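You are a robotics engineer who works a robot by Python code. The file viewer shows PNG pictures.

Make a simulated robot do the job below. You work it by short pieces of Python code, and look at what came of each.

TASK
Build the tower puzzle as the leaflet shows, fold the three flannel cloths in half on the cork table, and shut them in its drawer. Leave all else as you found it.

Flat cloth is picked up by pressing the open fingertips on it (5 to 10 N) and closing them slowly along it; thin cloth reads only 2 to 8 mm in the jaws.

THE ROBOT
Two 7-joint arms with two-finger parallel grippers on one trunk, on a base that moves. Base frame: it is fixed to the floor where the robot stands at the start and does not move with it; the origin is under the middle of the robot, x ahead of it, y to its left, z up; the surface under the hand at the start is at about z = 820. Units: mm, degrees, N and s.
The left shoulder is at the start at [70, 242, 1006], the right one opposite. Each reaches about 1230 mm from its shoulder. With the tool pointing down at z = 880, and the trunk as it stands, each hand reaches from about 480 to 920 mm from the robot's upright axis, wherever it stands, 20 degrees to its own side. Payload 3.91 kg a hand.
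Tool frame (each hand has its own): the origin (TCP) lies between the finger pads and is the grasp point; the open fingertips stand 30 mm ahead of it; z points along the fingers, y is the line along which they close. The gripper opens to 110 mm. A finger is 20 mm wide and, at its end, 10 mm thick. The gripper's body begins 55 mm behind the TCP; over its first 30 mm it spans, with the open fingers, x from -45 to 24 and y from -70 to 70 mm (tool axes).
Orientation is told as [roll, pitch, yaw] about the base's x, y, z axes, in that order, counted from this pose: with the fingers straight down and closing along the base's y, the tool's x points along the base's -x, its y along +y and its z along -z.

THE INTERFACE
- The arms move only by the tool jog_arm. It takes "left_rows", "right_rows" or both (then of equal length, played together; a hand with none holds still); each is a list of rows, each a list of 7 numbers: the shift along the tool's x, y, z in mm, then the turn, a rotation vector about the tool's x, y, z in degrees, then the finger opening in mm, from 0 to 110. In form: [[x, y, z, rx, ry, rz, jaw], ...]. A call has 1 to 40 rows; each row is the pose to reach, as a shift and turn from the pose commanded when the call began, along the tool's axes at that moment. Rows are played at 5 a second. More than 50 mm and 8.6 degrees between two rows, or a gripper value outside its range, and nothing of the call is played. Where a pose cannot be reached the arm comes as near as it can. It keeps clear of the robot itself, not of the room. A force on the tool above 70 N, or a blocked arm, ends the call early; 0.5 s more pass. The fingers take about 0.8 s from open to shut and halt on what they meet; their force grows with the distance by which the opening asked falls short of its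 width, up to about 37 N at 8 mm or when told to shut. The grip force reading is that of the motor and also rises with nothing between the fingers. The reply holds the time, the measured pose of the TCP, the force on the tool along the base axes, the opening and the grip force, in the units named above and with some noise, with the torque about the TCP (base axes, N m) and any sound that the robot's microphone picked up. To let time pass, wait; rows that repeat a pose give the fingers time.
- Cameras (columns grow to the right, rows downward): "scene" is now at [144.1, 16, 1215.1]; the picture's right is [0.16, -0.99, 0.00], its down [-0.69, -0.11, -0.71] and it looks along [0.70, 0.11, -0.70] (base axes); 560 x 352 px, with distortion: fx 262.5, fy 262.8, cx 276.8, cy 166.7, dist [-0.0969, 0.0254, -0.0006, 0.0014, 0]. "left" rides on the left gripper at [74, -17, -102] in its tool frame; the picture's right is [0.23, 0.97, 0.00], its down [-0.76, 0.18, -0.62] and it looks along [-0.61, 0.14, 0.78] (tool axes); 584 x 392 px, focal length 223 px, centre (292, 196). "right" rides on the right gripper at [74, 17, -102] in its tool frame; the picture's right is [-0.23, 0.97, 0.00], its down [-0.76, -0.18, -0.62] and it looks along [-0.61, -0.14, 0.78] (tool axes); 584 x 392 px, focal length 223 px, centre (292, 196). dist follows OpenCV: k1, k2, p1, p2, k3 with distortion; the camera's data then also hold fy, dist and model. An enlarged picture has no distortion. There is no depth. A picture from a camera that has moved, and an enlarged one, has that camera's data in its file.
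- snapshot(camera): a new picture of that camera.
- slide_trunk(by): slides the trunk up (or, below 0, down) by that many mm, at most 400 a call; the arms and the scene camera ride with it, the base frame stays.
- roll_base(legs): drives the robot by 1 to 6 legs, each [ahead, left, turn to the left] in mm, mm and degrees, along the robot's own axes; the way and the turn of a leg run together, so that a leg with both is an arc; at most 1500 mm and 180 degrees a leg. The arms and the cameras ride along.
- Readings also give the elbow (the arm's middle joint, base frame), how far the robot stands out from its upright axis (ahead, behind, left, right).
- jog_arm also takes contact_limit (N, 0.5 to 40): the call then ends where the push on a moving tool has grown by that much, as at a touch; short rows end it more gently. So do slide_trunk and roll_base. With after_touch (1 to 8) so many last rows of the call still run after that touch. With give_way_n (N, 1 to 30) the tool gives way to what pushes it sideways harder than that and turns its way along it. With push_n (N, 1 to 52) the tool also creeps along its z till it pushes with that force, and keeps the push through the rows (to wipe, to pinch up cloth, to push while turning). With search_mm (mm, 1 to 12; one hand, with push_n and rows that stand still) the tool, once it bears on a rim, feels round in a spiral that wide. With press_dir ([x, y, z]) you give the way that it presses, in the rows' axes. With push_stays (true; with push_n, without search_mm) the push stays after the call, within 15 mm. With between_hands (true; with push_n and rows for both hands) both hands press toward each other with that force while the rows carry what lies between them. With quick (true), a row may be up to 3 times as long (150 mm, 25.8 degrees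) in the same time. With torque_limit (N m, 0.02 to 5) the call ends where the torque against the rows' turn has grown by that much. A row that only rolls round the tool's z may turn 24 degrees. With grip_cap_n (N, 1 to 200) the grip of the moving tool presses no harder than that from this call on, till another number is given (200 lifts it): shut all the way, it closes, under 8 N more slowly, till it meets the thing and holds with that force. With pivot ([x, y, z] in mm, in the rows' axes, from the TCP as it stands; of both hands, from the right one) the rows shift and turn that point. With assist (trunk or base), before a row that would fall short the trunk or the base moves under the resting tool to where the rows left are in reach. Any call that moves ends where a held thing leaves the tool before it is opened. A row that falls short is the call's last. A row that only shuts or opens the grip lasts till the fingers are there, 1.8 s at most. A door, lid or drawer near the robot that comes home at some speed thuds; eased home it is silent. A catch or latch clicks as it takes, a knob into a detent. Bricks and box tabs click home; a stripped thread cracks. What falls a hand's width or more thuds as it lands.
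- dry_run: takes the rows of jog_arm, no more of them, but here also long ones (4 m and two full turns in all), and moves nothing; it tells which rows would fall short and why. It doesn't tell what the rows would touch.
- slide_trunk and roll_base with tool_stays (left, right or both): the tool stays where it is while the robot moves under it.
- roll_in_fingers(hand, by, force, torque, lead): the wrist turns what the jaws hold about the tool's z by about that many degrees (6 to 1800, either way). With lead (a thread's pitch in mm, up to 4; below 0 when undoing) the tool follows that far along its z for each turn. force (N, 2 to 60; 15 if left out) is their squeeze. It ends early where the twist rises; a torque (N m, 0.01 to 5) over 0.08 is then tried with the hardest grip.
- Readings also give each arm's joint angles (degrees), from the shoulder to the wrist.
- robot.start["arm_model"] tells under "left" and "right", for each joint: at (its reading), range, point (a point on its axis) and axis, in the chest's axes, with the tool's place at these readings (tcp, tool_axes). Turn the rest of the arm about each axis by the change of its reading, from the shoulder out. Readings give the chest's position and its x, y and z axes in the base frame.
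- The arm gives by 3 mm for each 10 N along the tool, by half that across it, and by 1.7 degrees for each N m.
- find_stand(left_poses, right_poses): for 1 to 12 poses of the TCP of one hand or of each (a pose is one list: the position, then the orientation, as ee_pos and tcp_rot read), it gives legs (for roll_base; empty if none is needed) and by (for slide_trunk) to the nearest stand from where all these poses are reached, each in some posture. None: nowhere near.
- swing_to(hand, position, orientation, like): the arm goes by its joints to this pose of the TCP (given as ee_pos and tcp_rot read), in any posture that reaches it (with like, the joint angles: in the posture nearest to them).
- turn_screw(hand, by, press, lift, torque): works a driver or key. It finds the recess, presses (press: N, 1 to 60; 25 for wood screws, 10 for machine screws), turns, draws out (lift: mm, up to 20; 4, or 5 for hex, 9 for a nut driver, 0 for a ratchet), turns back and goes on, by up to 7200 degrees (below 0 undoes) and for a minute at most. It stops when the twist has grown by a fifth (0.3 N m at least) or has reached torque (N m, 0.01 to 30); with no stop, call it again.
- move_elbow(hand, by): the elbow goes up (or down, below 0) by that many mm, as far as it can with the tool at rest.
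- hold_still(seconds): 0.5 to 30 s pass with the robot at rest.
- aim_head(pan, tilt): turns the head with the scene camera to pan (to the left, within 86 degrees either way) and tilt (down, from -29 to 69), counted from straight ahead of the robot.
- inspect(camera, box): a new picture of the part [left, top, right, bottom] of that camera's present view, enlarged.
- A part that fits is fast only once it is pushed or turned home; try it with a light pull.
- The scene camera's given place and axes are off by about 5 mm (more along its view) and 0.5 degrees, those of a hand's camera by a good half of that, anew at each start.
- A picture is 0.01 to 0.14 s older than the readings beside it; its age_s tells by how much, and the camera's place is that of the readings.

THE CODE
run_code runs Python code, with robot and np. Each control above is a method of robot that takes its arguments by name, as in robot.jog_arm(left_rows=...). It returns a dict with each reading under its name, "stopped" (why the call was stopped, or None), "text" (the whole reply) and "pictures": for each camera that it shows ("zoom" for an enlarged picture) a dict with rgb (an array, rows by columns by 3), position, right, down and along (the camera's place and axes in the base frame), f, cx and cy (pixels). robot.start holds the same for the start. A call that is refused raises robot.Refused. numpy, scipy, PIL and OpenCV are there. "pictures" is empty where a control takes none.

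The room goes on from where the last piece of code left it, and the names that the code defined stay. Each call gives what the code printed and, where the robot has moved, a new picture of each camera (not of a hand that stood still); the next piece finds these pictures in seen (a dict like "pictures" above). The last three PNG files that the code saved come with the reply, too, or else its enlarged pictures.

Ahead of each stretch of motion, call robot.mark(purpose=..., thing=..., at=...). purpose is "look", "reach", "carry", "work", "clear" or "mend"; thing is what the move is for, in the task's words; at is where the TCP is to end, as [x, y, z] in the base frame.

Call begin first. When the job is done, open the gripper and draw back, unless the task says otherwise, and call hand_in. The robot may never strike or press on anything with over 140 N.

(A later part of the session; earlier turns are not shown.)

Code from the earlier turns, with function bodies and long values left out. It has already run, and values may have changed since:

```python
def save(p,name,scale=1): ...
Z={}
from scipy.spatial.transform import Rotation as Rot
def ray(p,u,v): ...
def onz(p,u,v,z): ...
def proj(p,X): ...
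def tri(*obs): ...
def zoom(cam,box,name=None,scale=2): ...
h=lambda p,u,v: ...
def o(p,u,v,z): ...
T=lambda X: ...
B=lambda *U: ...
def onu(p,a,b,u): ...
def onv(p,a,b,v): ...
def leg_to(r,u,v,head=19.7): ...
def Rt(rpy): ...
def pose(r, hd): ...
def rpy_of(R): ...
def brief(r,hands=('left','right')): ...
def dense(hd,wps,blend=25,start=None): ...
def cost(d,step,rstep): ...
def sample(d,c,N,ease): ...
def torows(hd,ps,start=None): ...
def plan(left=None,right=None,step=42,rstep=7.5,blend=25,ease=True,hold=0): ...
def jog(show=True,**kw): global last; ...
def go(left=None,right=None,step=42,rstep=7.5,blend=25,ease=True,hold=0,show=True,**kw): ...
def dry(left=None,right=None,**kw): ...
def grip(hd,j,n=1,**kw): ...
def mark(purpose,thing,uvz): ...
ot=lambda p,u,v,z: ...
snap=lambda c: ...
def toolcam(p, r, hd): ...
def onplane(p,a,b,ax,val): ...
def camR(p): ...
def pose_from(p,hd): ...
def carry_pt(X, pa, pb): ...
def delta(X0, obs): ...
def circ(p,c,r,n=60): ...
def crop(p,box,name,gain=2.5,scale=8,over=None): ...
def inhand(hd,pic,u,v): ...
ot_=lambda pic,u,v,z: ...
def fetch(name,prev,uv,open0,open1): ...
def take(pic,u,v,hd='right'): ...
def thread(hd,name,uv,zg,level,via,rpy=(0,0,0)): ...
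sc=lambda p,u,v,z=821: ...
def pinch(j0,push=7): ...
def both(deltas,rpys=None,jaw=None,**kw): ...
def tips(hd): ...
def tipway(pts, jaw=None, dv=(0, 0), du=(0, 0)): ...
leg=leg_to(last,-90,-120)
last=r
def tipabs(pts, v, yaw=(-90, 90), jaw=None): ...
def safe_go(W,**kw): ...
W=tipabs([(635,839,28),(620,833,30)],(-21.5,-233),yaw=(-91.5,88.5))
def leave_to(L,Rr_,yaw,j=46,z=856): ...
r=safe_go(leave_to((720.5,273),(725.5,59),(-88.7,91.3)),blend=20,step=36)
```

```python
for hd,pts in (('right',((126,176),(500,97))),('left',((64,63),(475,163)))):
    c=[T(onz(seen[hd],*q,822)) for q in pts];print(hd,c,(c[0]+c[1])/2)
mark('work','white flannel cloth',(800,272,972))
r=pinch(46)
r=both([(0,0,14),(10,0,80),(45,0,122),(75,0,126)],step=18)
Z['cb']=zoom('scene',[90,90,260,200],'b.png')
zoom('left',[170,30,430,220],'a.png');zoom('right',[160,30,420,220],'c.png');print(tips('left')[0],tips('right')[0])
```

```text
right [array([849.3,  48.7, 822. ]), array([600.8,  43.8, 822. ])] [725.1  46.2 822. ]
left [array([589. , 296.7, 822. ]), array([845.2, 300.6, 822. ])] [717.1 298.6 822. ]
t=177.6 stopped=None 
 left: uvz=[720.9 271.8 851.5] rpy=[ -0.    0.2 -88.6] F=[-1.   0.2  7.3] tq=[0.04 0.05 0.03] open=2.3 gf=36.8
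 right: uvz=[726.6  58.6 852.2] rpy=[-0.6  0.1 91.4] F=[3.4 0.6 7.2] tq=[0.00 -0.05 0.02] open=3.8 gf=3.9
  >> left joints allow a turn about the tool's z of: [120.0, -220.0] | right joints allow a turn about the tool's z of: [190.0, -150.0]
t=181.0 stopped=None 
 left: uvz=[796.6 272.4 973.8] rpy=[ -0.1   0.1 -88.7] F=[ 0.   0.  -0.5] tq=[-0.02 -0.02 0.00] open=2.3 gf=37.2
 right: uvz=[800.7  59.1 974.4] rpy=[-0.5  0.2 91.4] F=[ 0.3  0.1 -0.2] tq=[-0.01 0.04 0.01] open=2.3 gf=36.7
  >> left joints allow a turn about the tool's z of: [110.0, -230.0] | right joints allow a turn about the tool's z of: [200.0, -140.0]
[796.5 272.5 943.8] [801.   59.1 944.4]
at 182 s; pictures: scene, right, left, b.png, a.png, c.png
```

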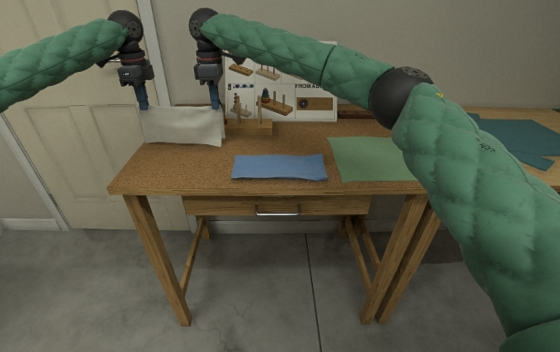

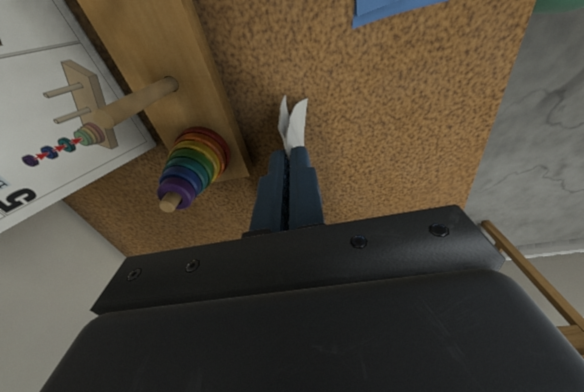

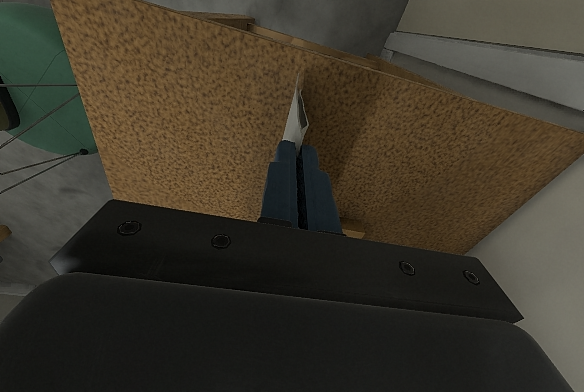

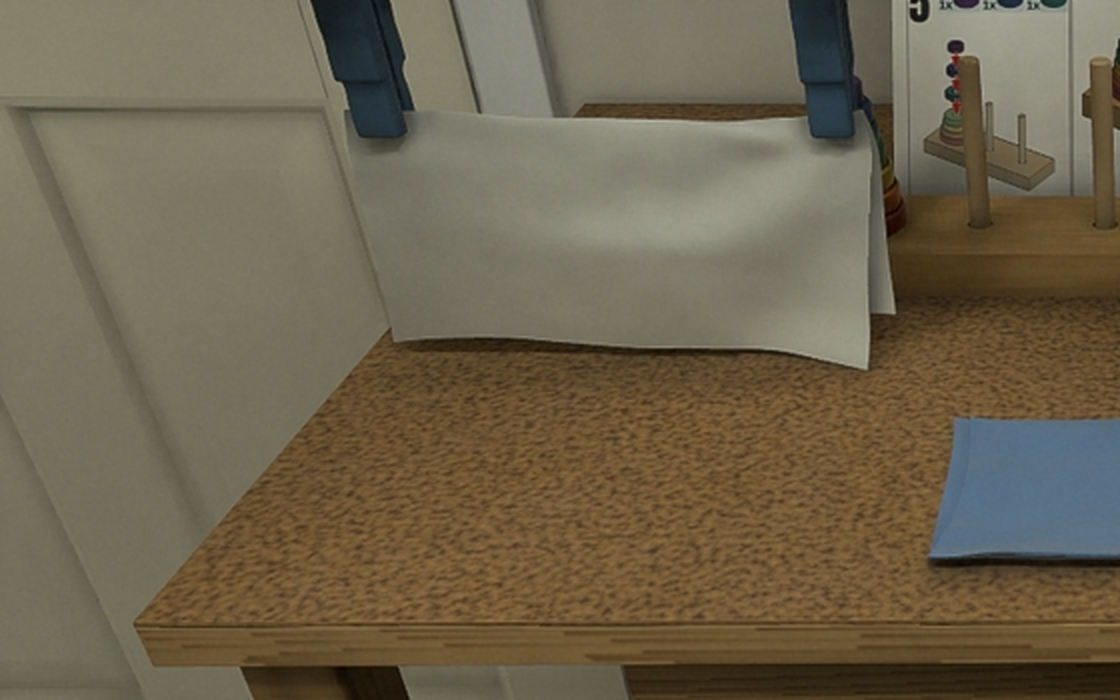

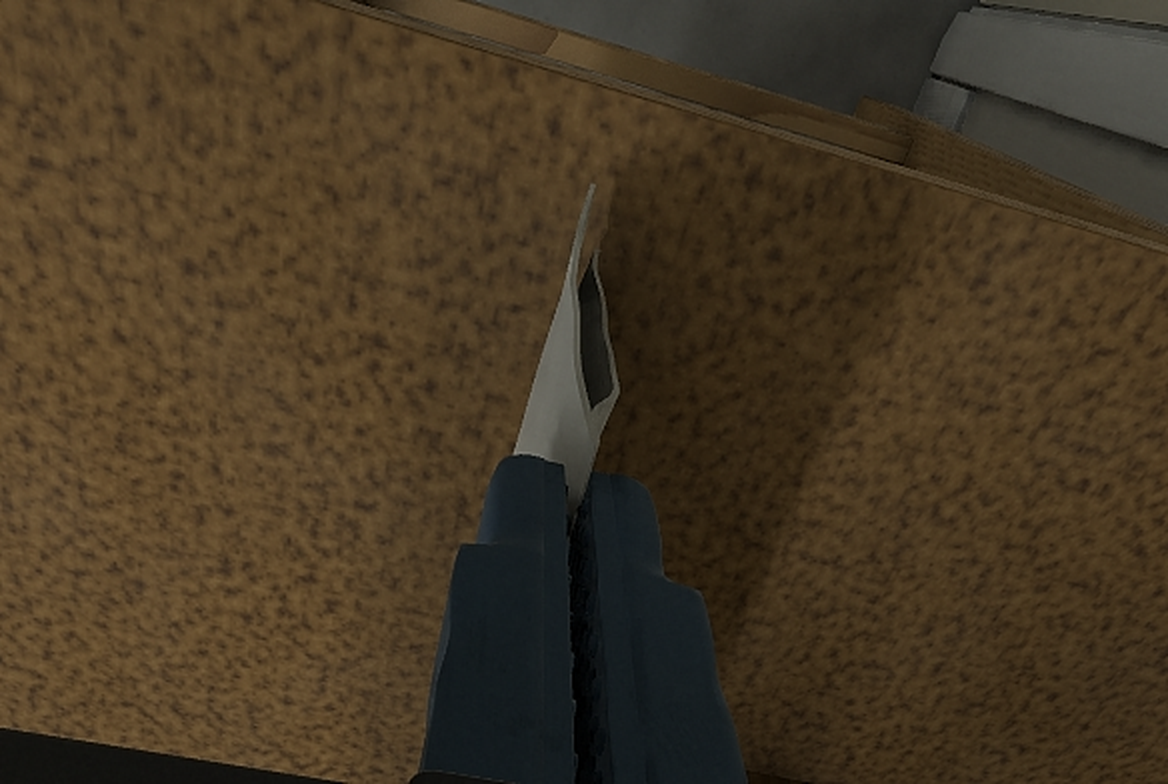

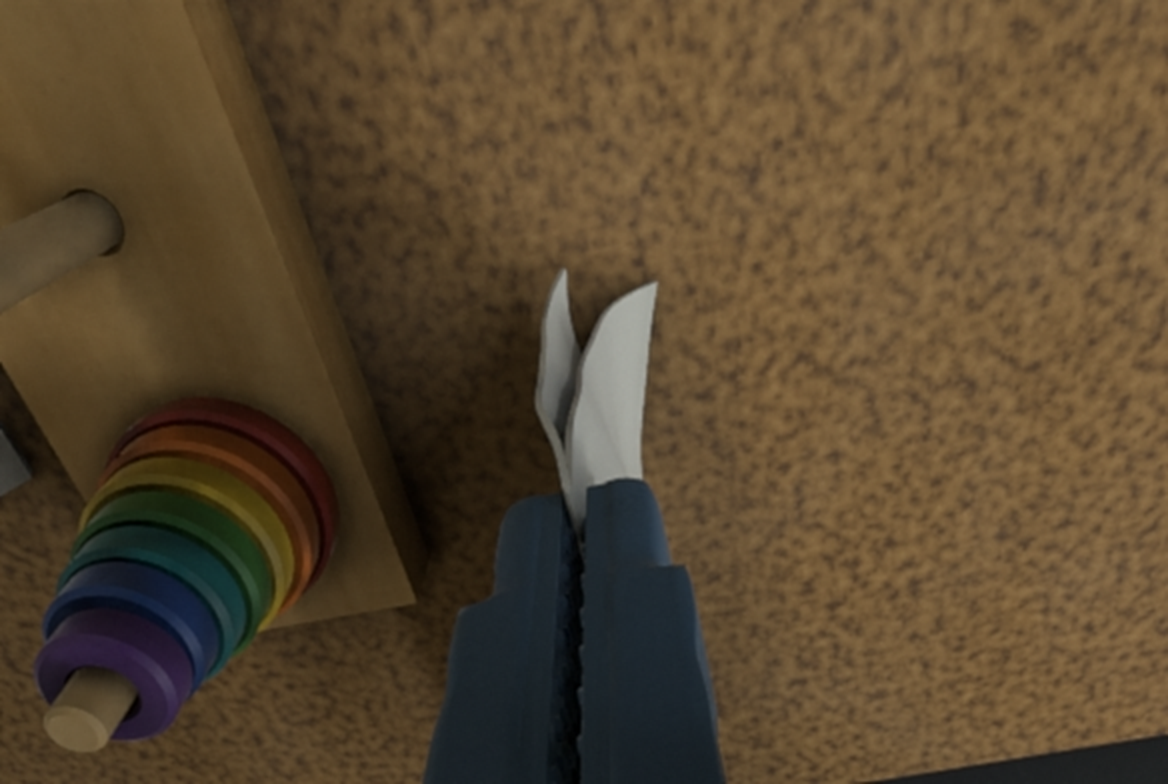

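```python
print(onu(Z['cb'],600/2,346/2,790),onu(Z['cb'],868/2,369/2,778))
LAY=[(770,929,3),(732,913,8),(685,880,17),(640,844,27),(620,833,30)]
W=tipabs(LAY,(272.4,59.1),yaw=(-89.5,90.5))
mark('work','white flannel cloth',W['left'][-1][0])
r=safe_go(W,step=16)
zoom('left',[230,70,460,225],'a.png');zoom('right',[130,70,360,225],'c.png');
```

```text
[790.  197.8 832.4] [778.  58. 826.]
t=185.8 stopped=None 
 left: uvz=[604.9 272.9 858.9] rpy=[ 29.8  -0.5 -89.5] F=[0.4 0.2 0.2] tq=[-0.03 0.09 -0.02] open=2.3 gf=36.9
 right: uvz=[604.8  58.9 859.1] rpy=[-29.8   0.3  90.3] F=[-0.3 -0.1 -0.5] tq=[0.02 -0.06 0.02] open=2.3 gf=37.0
  >> left joints allow a turn about the tool's z of: [130.0, -210.0] | right joints allow a turn about the tool's z of: [180.0, -180.0]
at 186 s; pictures: scene, right, left, a.png, c.png
```

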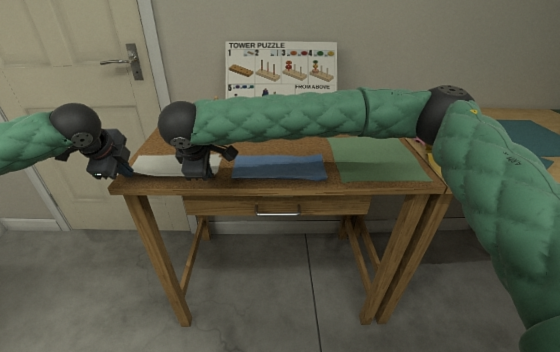

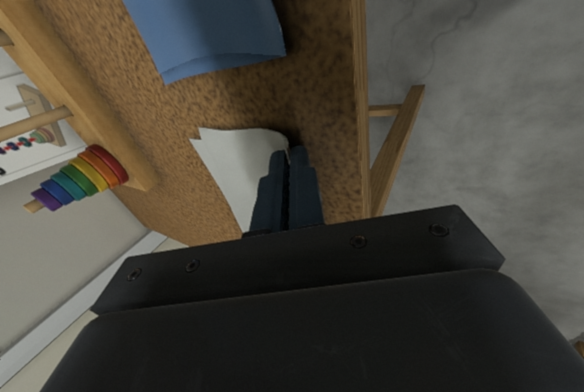

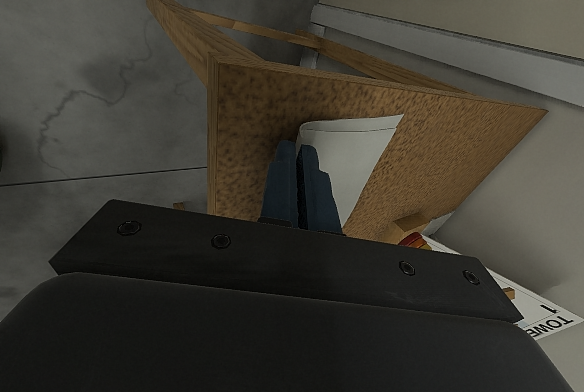

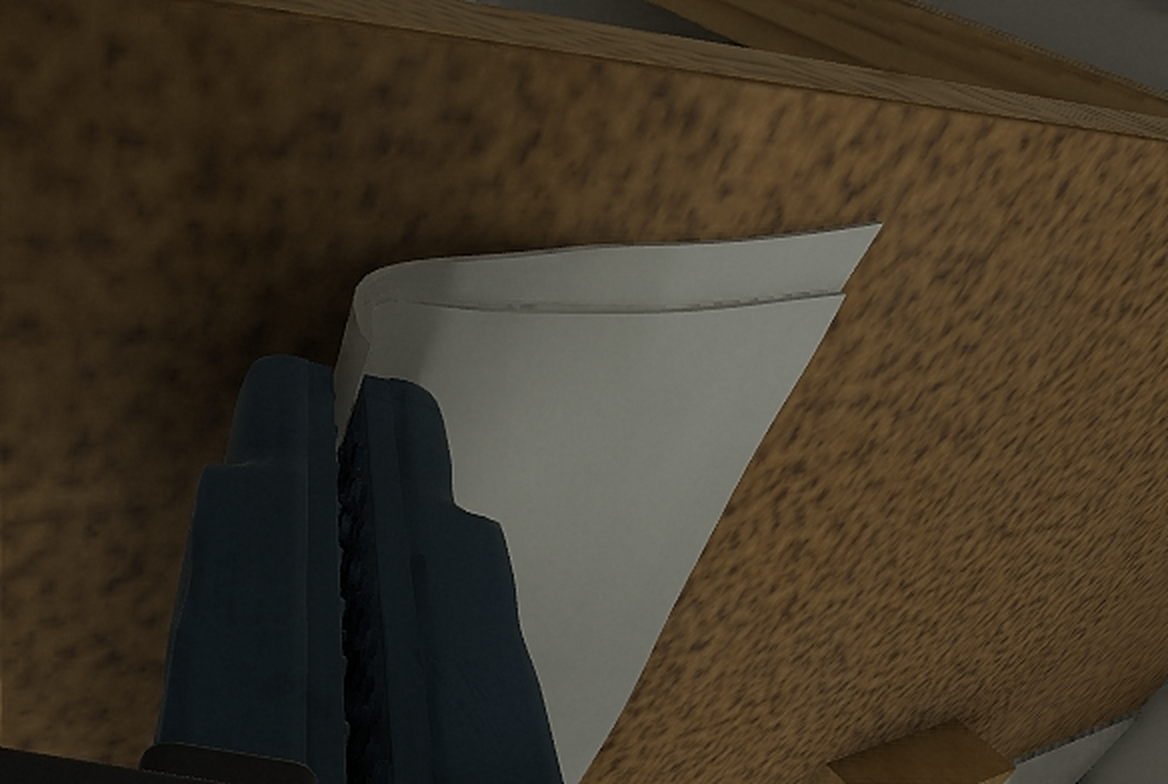

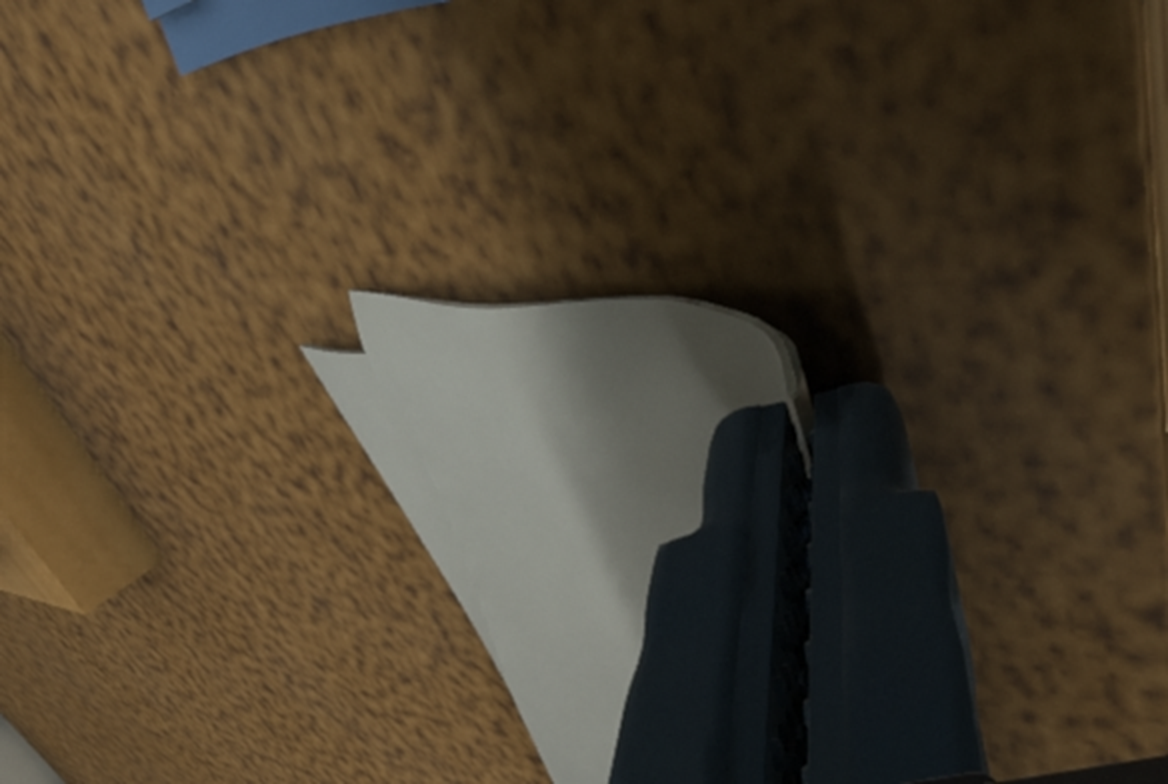

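```python
mark('clear','white flannel cloth',(590,272,890))
r=grip('both',18,show=False)
mark('reach','green flannel cloth',(730,-310,856))
r=safe_go(leave_to((730,-310),(727.5,-520),(-90.7,89.3)),blend=20,step=40)
Z['cw2']=zoom('scene',[105,130,235,215],'b.png')
zoom('left',[100,0,400,130],'a.png');
```

```text
t=191.6 stopped=None 
 left: uvz=[ 729.3 -309.1  854.7] rpy=[  0.3   0.4 -90.6] F=[ 0.  -0.2 -0.2] tq=[0.03 -0.01 0.02] open=44.1 gf=0.0
 right: uvz=[ 728.  -518.9  855.6] rpy=[-0.3  0.  89.1] F=[ 0.4 -0.   0. ] tq=[0.01 0.03 0.00] open=44.1 gf=0.2
  >> left joints allow a turn about the tool's z of: [150.0, -190.0] | right joints allow a turn about the tool's z of: [220.0, -120.0]
at 192 s; pictures: scene, right, left, b.png, a.png
```

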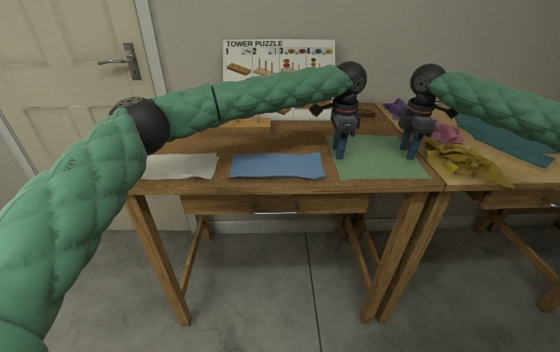

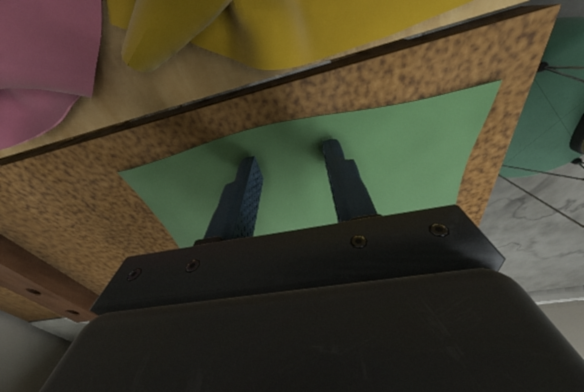

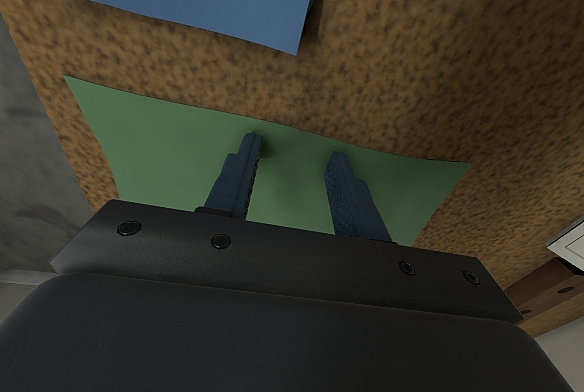

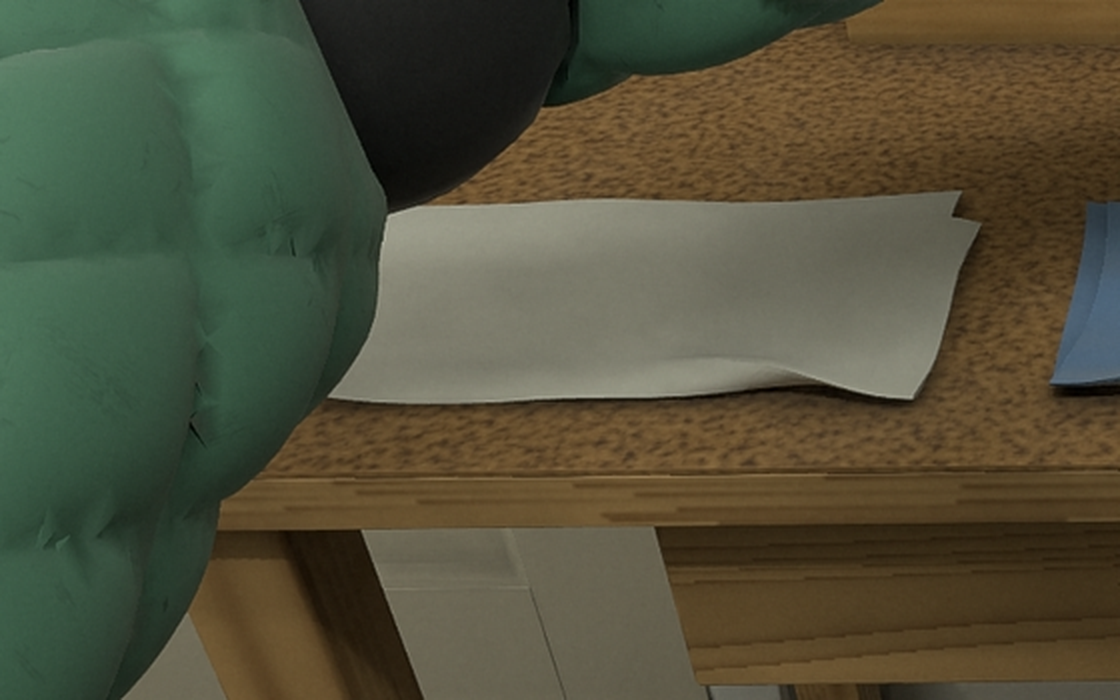

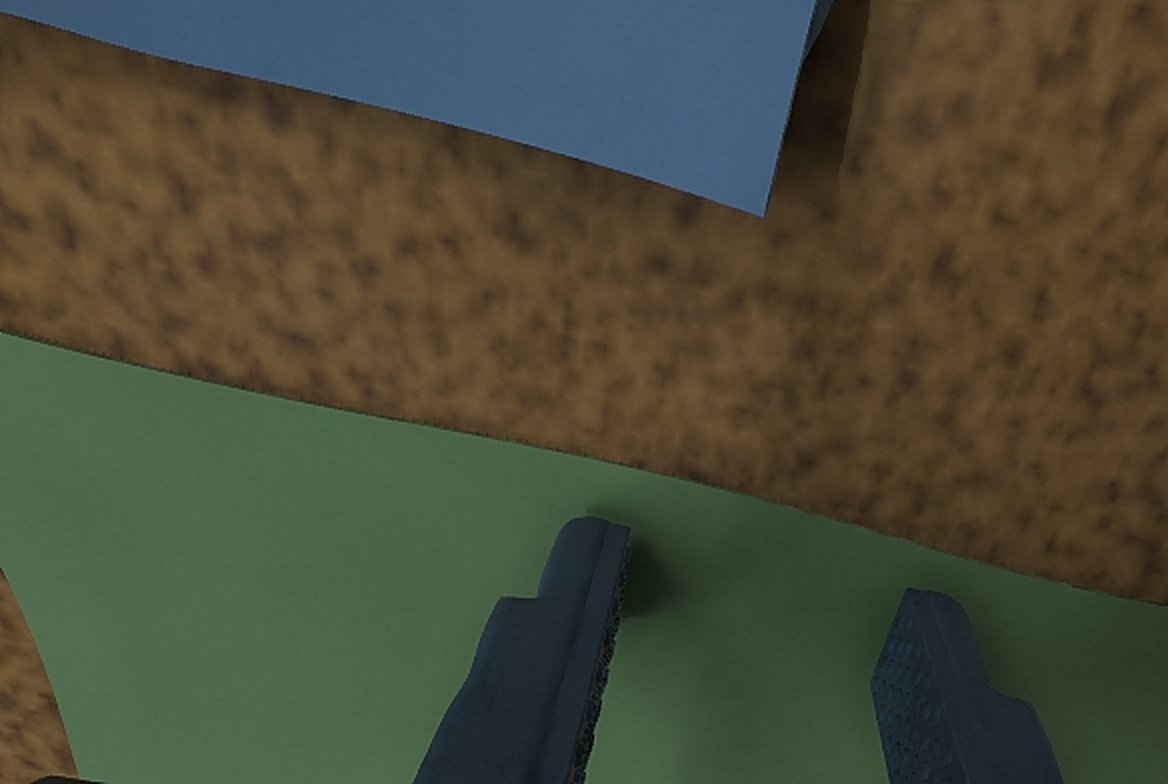

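```python
for hd,pts in (('right',((119,172),(501,80))),('left',((62,75),(472,163)))):
    c=[T(onz(seen[hd],*q,822)) for q in pts];print(hd,c,(c[0]+c[1])/2)
print('white right corners',sc('cw2',962,191,822),sc('cw2',981,223,824),sc('cw2',915,400,826))
mark('work','green flannel cloth',(805,-310,974))
r=pinch(45)
zoom('right',[160,30,420,220],'b.png')
r=both([(0,0,14),(10,0,80),(45,0,122),(75,0,126)],step=18)
zoom('left',[170,0,430,220],'a.png');zoom('right',[160,30,420,220],'c.png');print(tips('left')[0],tips('right')[0])
```

```text
right [array([ 852.4, -537.1,  822. ]), array([ 604.2, -537.4,  822. ])] [ 728.3 -537.2  822. ]
left [array([ 596.8, -285.4,  822. ]), array([ 851.9, -284.6,  822. ])] [ 724.3 -285.   822. ]
white right corners [744.2  51.6 822. ] [717.5  39.3 824. ] [604.8  39.9 826. ]
t=197.1 stopped=None 
 left: uvz=[ 729.5 -309.4  851.5] rpy=[  0.1   0.5 -90.6] F=[1.  0.6 6.3] tq=[0.02 0.03 0.03] open=2.3 gf=37.1
 right: uvz=[ 728.8 -518.6  852. ] rpy=[-0.3 -0.3 89.3] F=[ 1.  -0.7  8.6] tq=[-0.09 0.07 0.02] open=2.0 gf=37.4
  >> left joints allow a turn about the tool's z of: [150.0, -190.0] | right joints allow a turn about the tool's z of: [220.0, -120.0]
t=199.8 stopped=None 
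 left: uvz=[ 804.8 -309.2  975.2] rpy=[  0.    0.5 -90.7] F=[-0.1 -0.1 -0.6] tq=[-0.07 -0.02 0.02] open=2.3 gf=36.9
 right: uvz=[ 803.4 -518.6  974.6] rpy=[-0.3  0.  89.2] F=[ 0.2  0.3 -0.3] tq=[0.04 0.04 0.01] open=2.0 gf=37.4
  >> left joints allow a turn about the tool's z of: [140.0, -200.0] | right joints allow a turn about the tool's z of: [230.0, -110.0]
[ 804.8 -308.9  945.2] [ 803.6 -518.6  944.6]
at 200 s; pictures: scene, right, left, b.png, a.png, c.png
```

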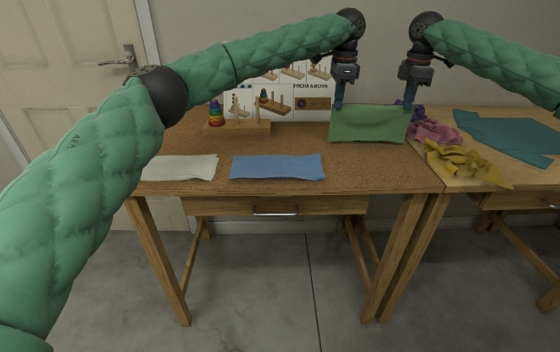

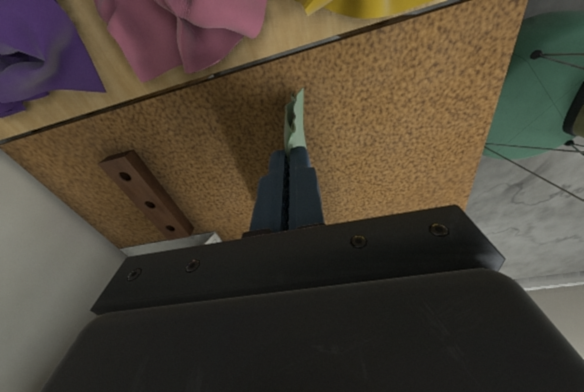

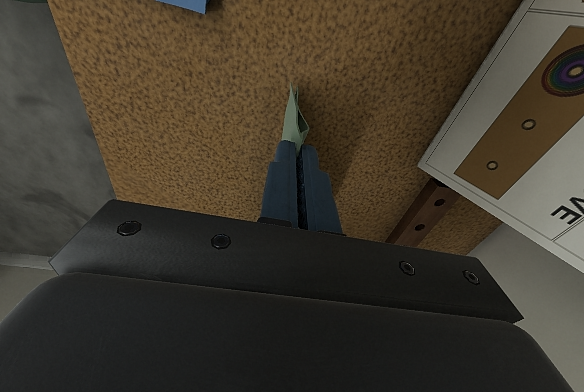

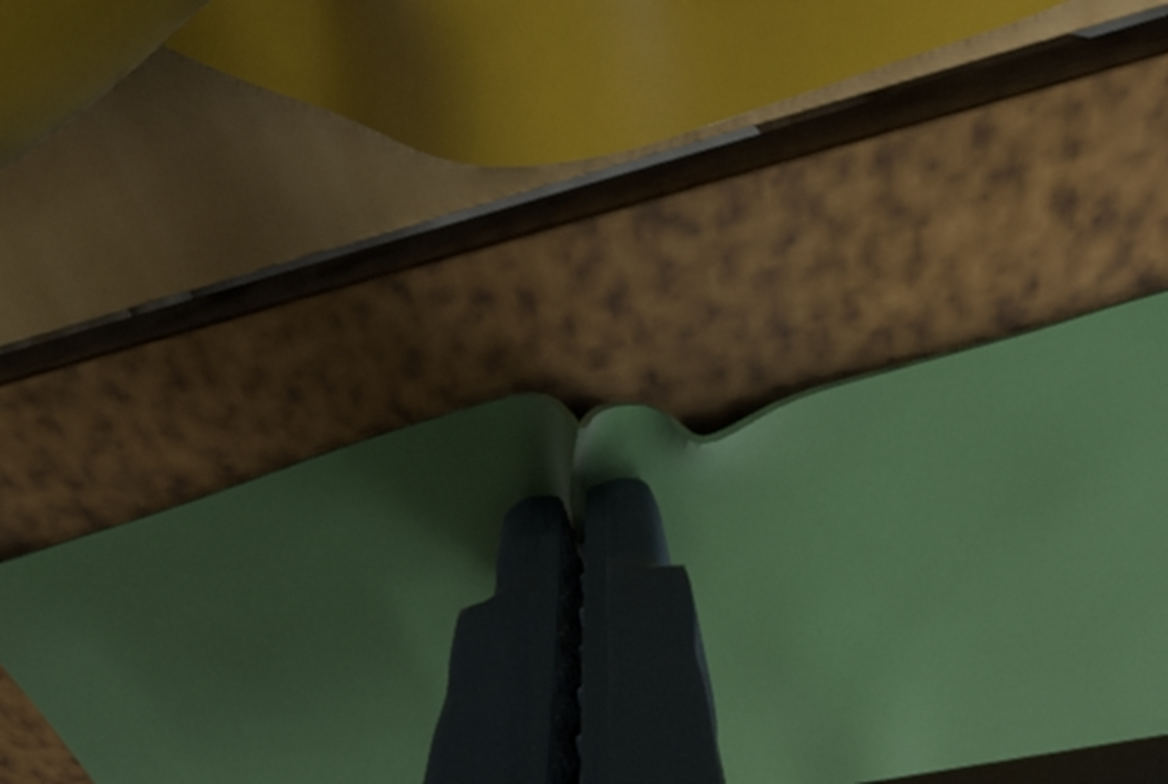

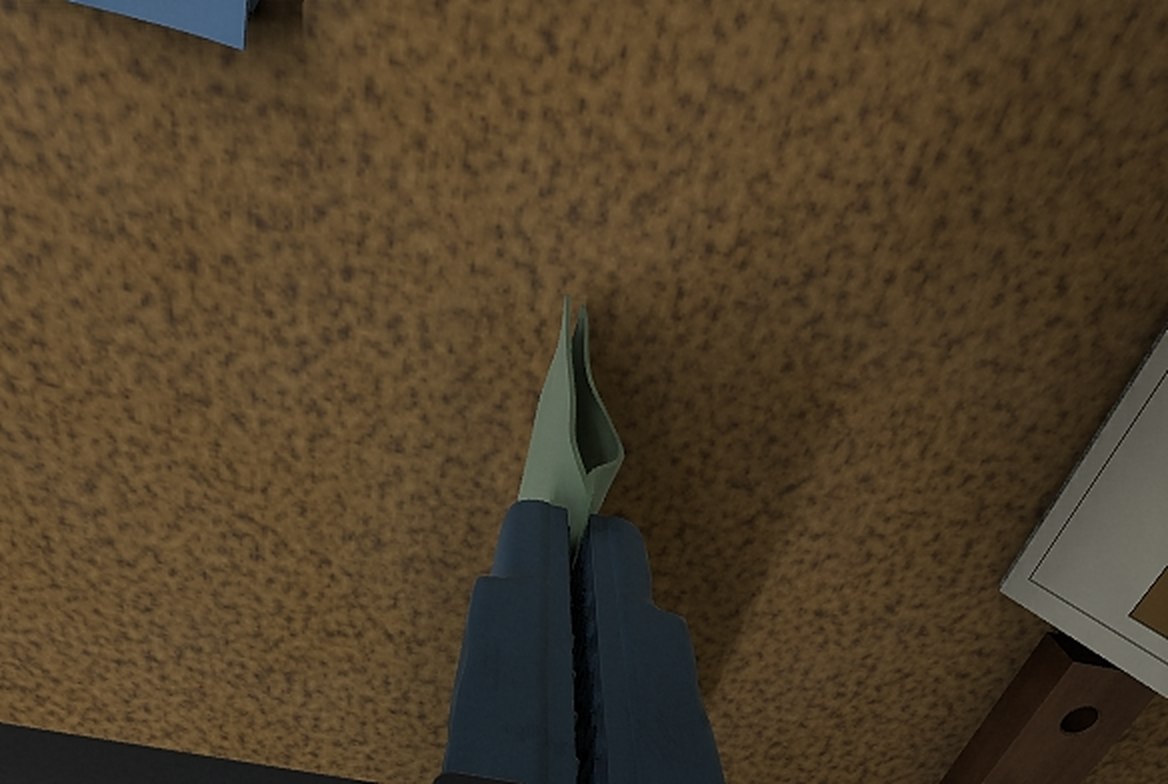

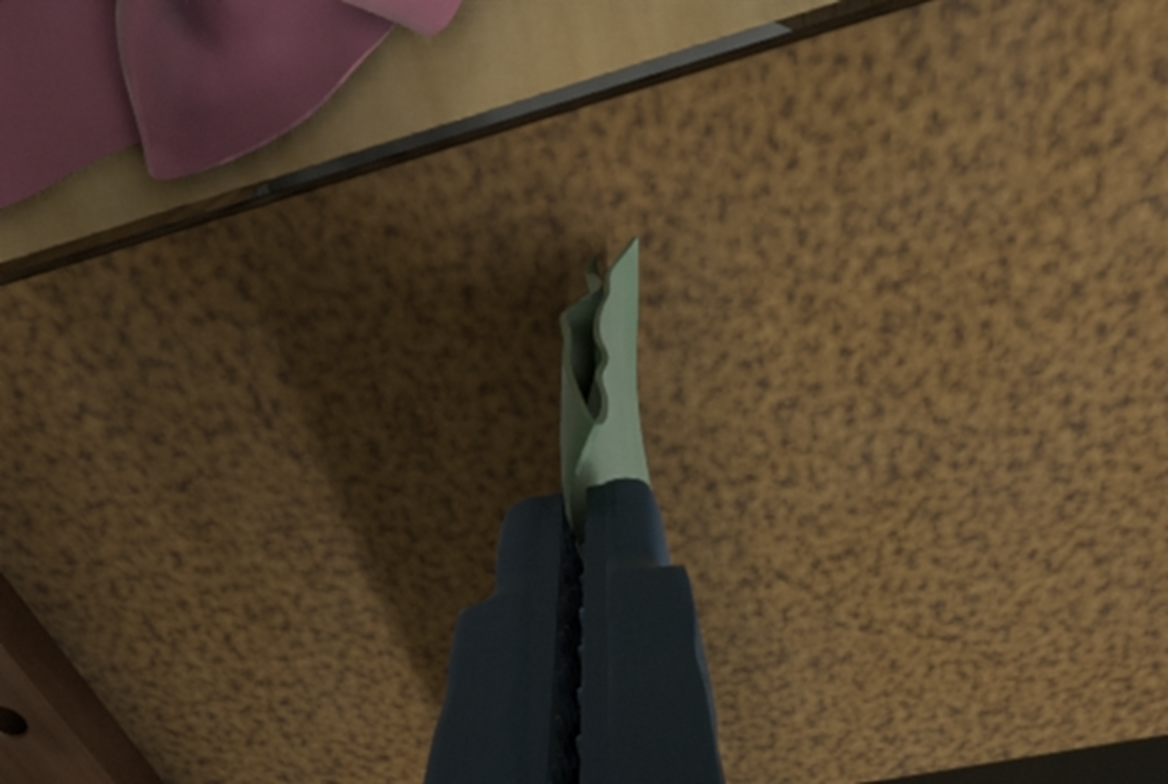

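```python
W=tipabs(LAY,(-309,-518.6),yaw=(-90.3,89.7))
mark('work','green flannel cloth',W['left'][-1][0])
r=safe_go(W,step=16)
zoom('left',[150,0,460,208],'a.png');zoom('right',[130,70,360,225],'c.png');
Z['cb2']=zoom('scene',[215,135,345,220],'b.png')
```

```text
t=204.8 stopped=None 
 left: uvz=[ 604.7 -310.   857.8] rpy=[ 30.    0.2 -90.3] F=[ 0.1  0.2 -0.1] tq=[-0.00 0.02 0.00] open=2.3 gf=36.8
 right: uvz=[ 604.6 -518.2  859.9] rpy=[-29.7  -0.3  89.7] F=[-0.5 -0.1 -0.5] tq=[0.02 -0.08 0.02] open=2.0 gf=37.0
  >> left joints allow a turn about the tool's z of: [180.0, -180.0] | right joints allow a turn about the tool's z of: [210.0, -130.0]
at 205 s; pictures: scene, right, left, a.png, c.png, b.png
```

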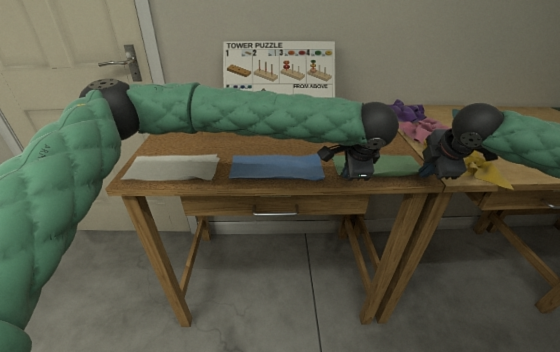

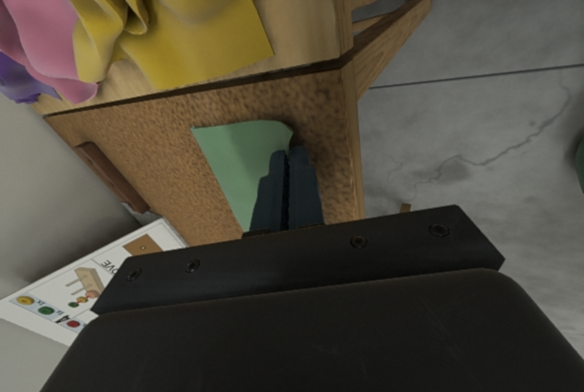

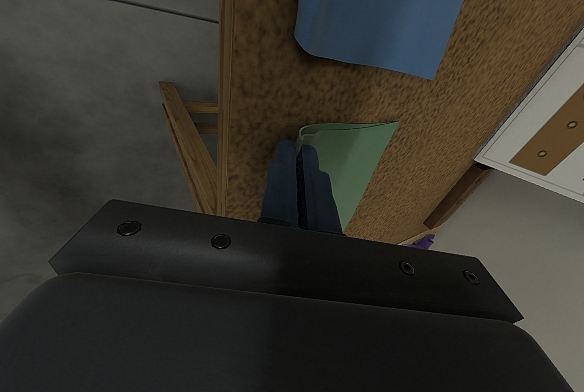

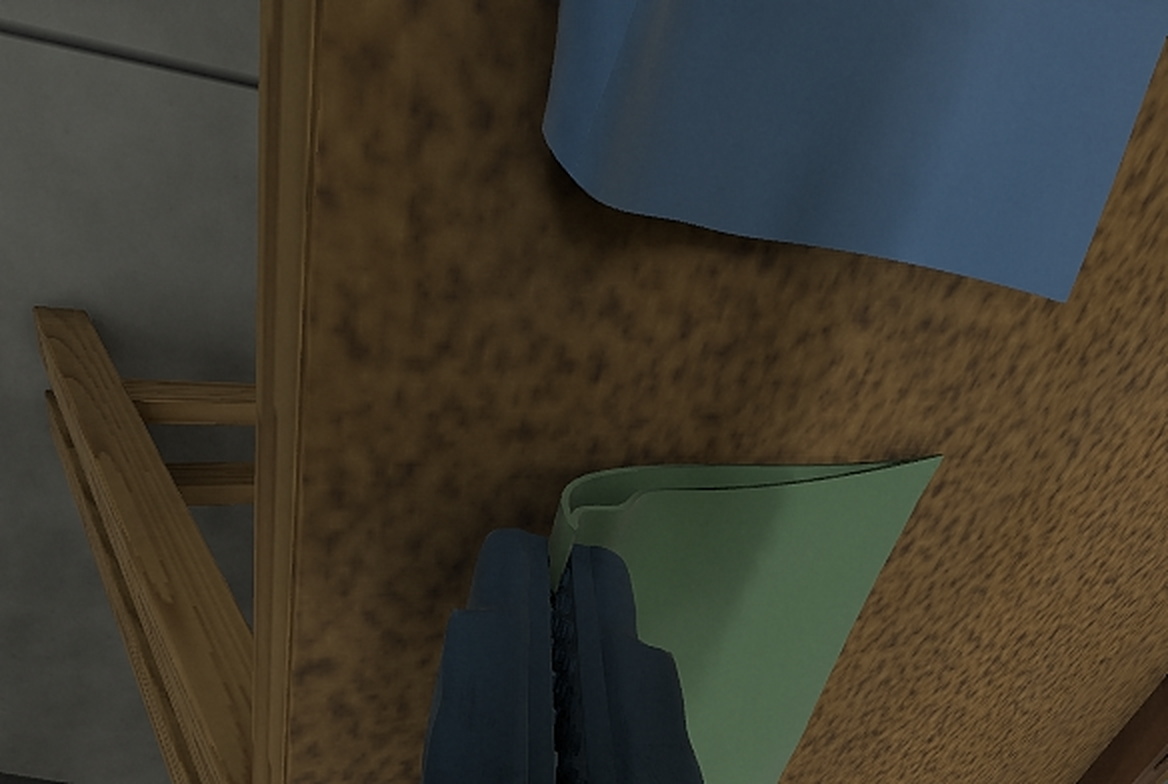

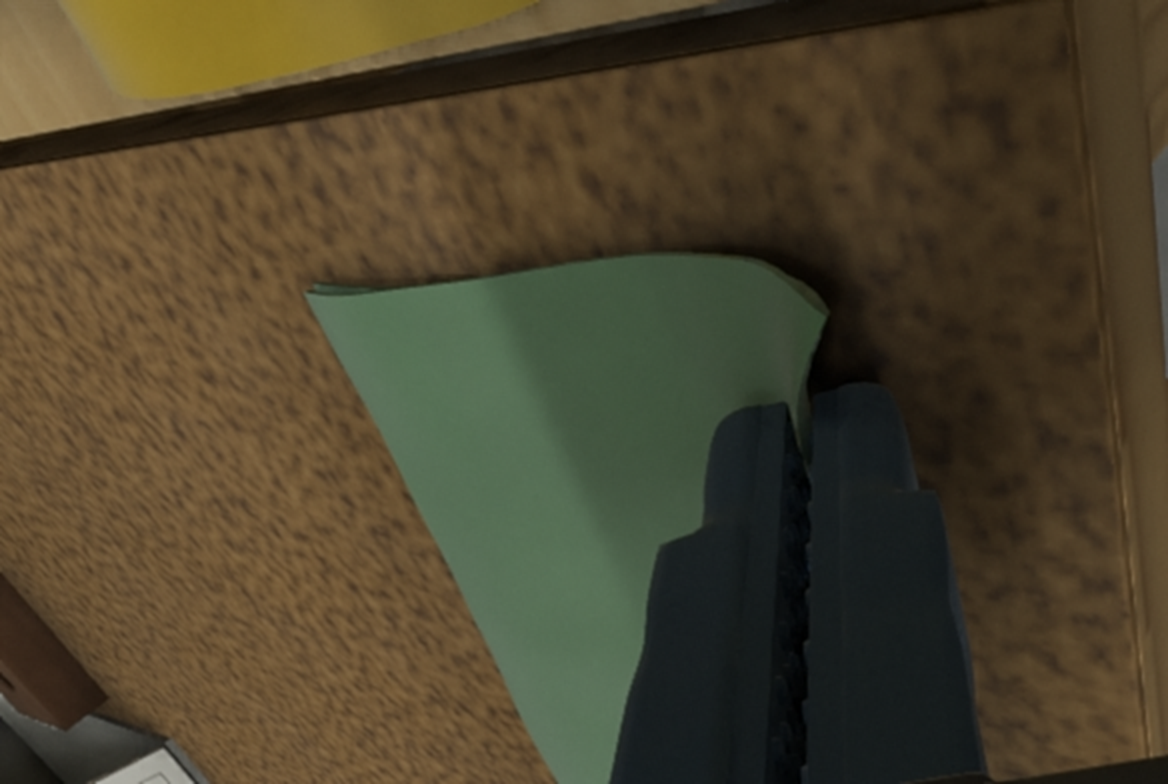

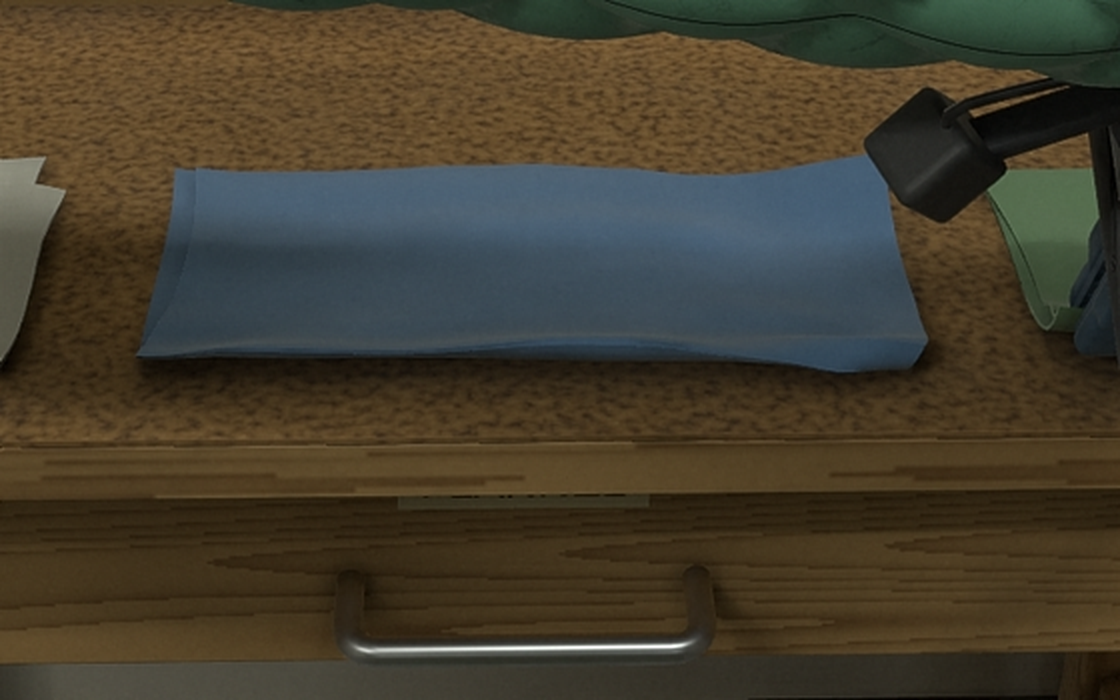

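```python
Lz=zoom('left',[150,0,460,208])
Z['cw3']=zoom('scene',[110,135,235,200],'a.png')
print('blue corner at z: left cam',[ot_(Lz,1067,302,z)+[0,-6,0] for z in (824,835,845)])
print('scene',[sc('cb2',886,155,z) for z in (824,835,845)])
print('blue fold right',[ot_(Lz,543,130,z)+[0,-6,0] for z in (824,830)],ot_(Lz,610,208,835)+[0,-6,0])
print('blue fold scene',[sc('cb2',*q,825) for q in ((138,356),(200,358),(500,356),(850,372),(912,367))],'far',sc('cb2',174,168,822),sc('cb2',530,164,824))
Z['cb3']=zoom('scene',[285,145,335,185],'b.png')
```

```text
blue corner at z: left cam [array([ 744.3, -255. ,  824. ]), array([ 724.5, -253.8,  835. ]), array([ 706.4, -252.6,  845. ])]
scene [array([ 739.6, -257.7,  824. ]), array([ 721.2, -254.2,  835. ]), array([ 704.4, -251. ,  845. ])]
blue fold right [array([ 607.1, -247.9,  824. ]), array([ 603.5, -247.6,  830. ])] [ 612.3 -253.5  835. ]
blue fold scene [array([615.1,  -2.4, 825. ]), array([613.8, -22.3, 825. ]), array([ 614.2, -117.6,  825. ]), array([ 604.9, -227.7,  825. ]), array([ 607.4, -247.5,  825. ])] far [735.9   3.2 822. ] [ 734.3 -127.1  824. ]
at 205 s; pictures: a.png, b.png
```

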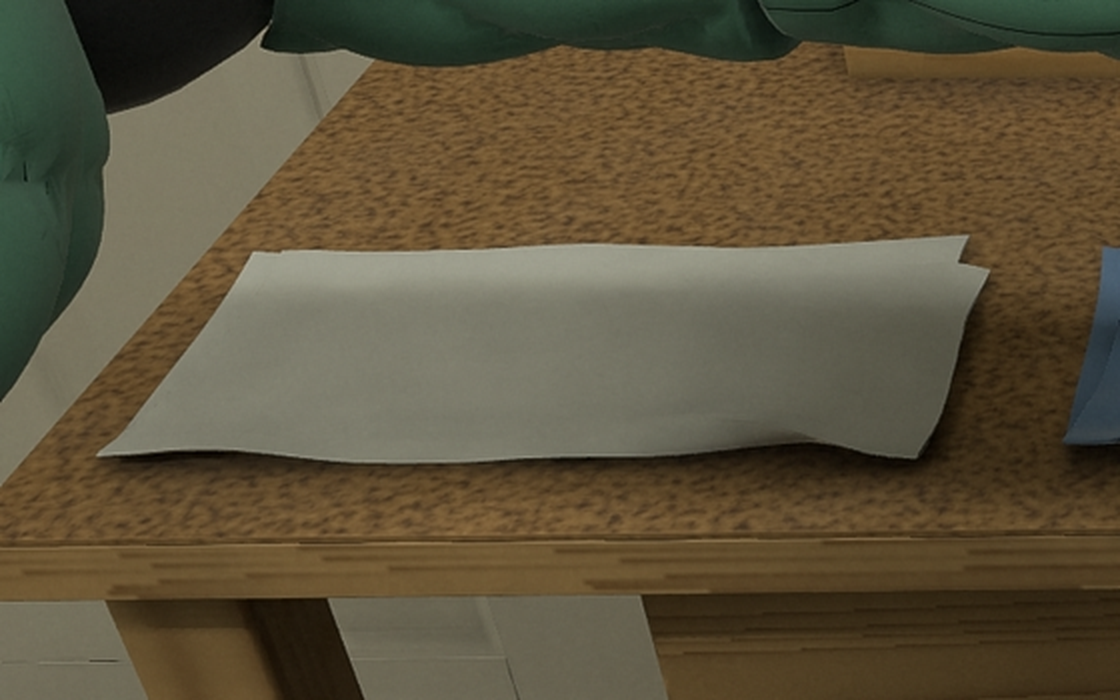

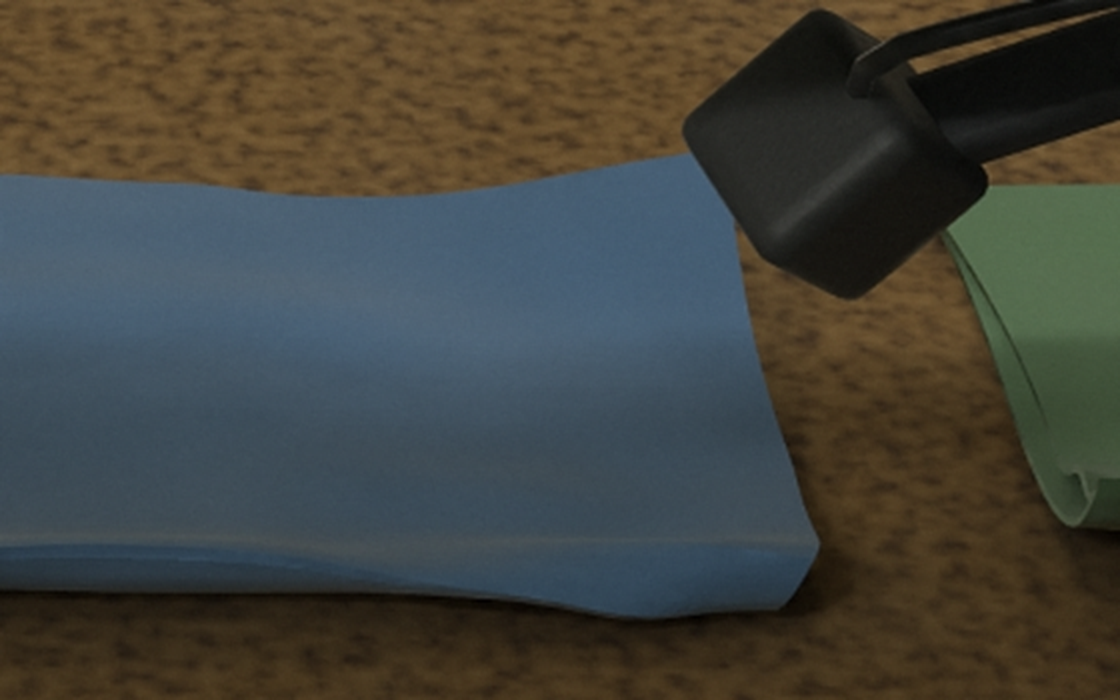

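```python
mark('clear','green flannel cloth',(590,-310,890))
r=grip('both',18,show=False)
def RT_(tilt,yaw): return Rot.from_euler('y',-tilt,degrees=True).as_matrix()@Rt((0,0,yaw))
def to_fold(L,R_,yaw,z=842,j=42,first=True,via=None):
    W={}
    for hd,q,y in (('left',L,yaw[0]),('right',R_,yaw[1])):
        p,Rr=pose(last,hd); R2=RT_(4,y); end=np.array([q[0]+7,q[1],z])-30*R2[:,2]
        W[hd]=([(p-40*Rr[:,2],Rr,26)] if first else [])+(via[hd] if via else [])+[((end[0]-5,end[1]+0.2*(p[1]-end[1]),903),R2,j),(end+[0,0,15],R2,j),(end,R2,j)]
    return W
mark('mend','blue flannel cloth',(618,-22,872))
r=safe_go(to_fold((613,-22),(606,-228),(-92,88)),blend=20,step=40)
Z['fl']=zoom('left',[200,60,470,240],'a.png');Z['fr']=zoom('right',[120,60,390,240],'c.png')
Z['cg2']=zoom('scene',[315,135,445,215],'b.png')
```

```text
t=208.5 stopped=None 
 left: uvz=[617.3 -22.8 872.2] rpy=[  4.2   0.5 -92. ] F=[ 0.3  0.3 -0.2] tq=[-0.03 0.04 0.01] open=41.2 gf=0.1
 right: uvz=[ 610.6 -229.6  870.2] rpy=[-4.1  0.1 88. ] F=[ 0.1  0.1 -0.1] tq=[0.00 0.00 0.00] open=42.0 gf=0.0
  >> left joints allow a turn about the tool's z of: [150.0, -190.0] | right joints allow a turn about the tool's z of: [180.0, -150.0]
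at 209 s; pictures: scene, right, left, a.png, c.png, b.png
```

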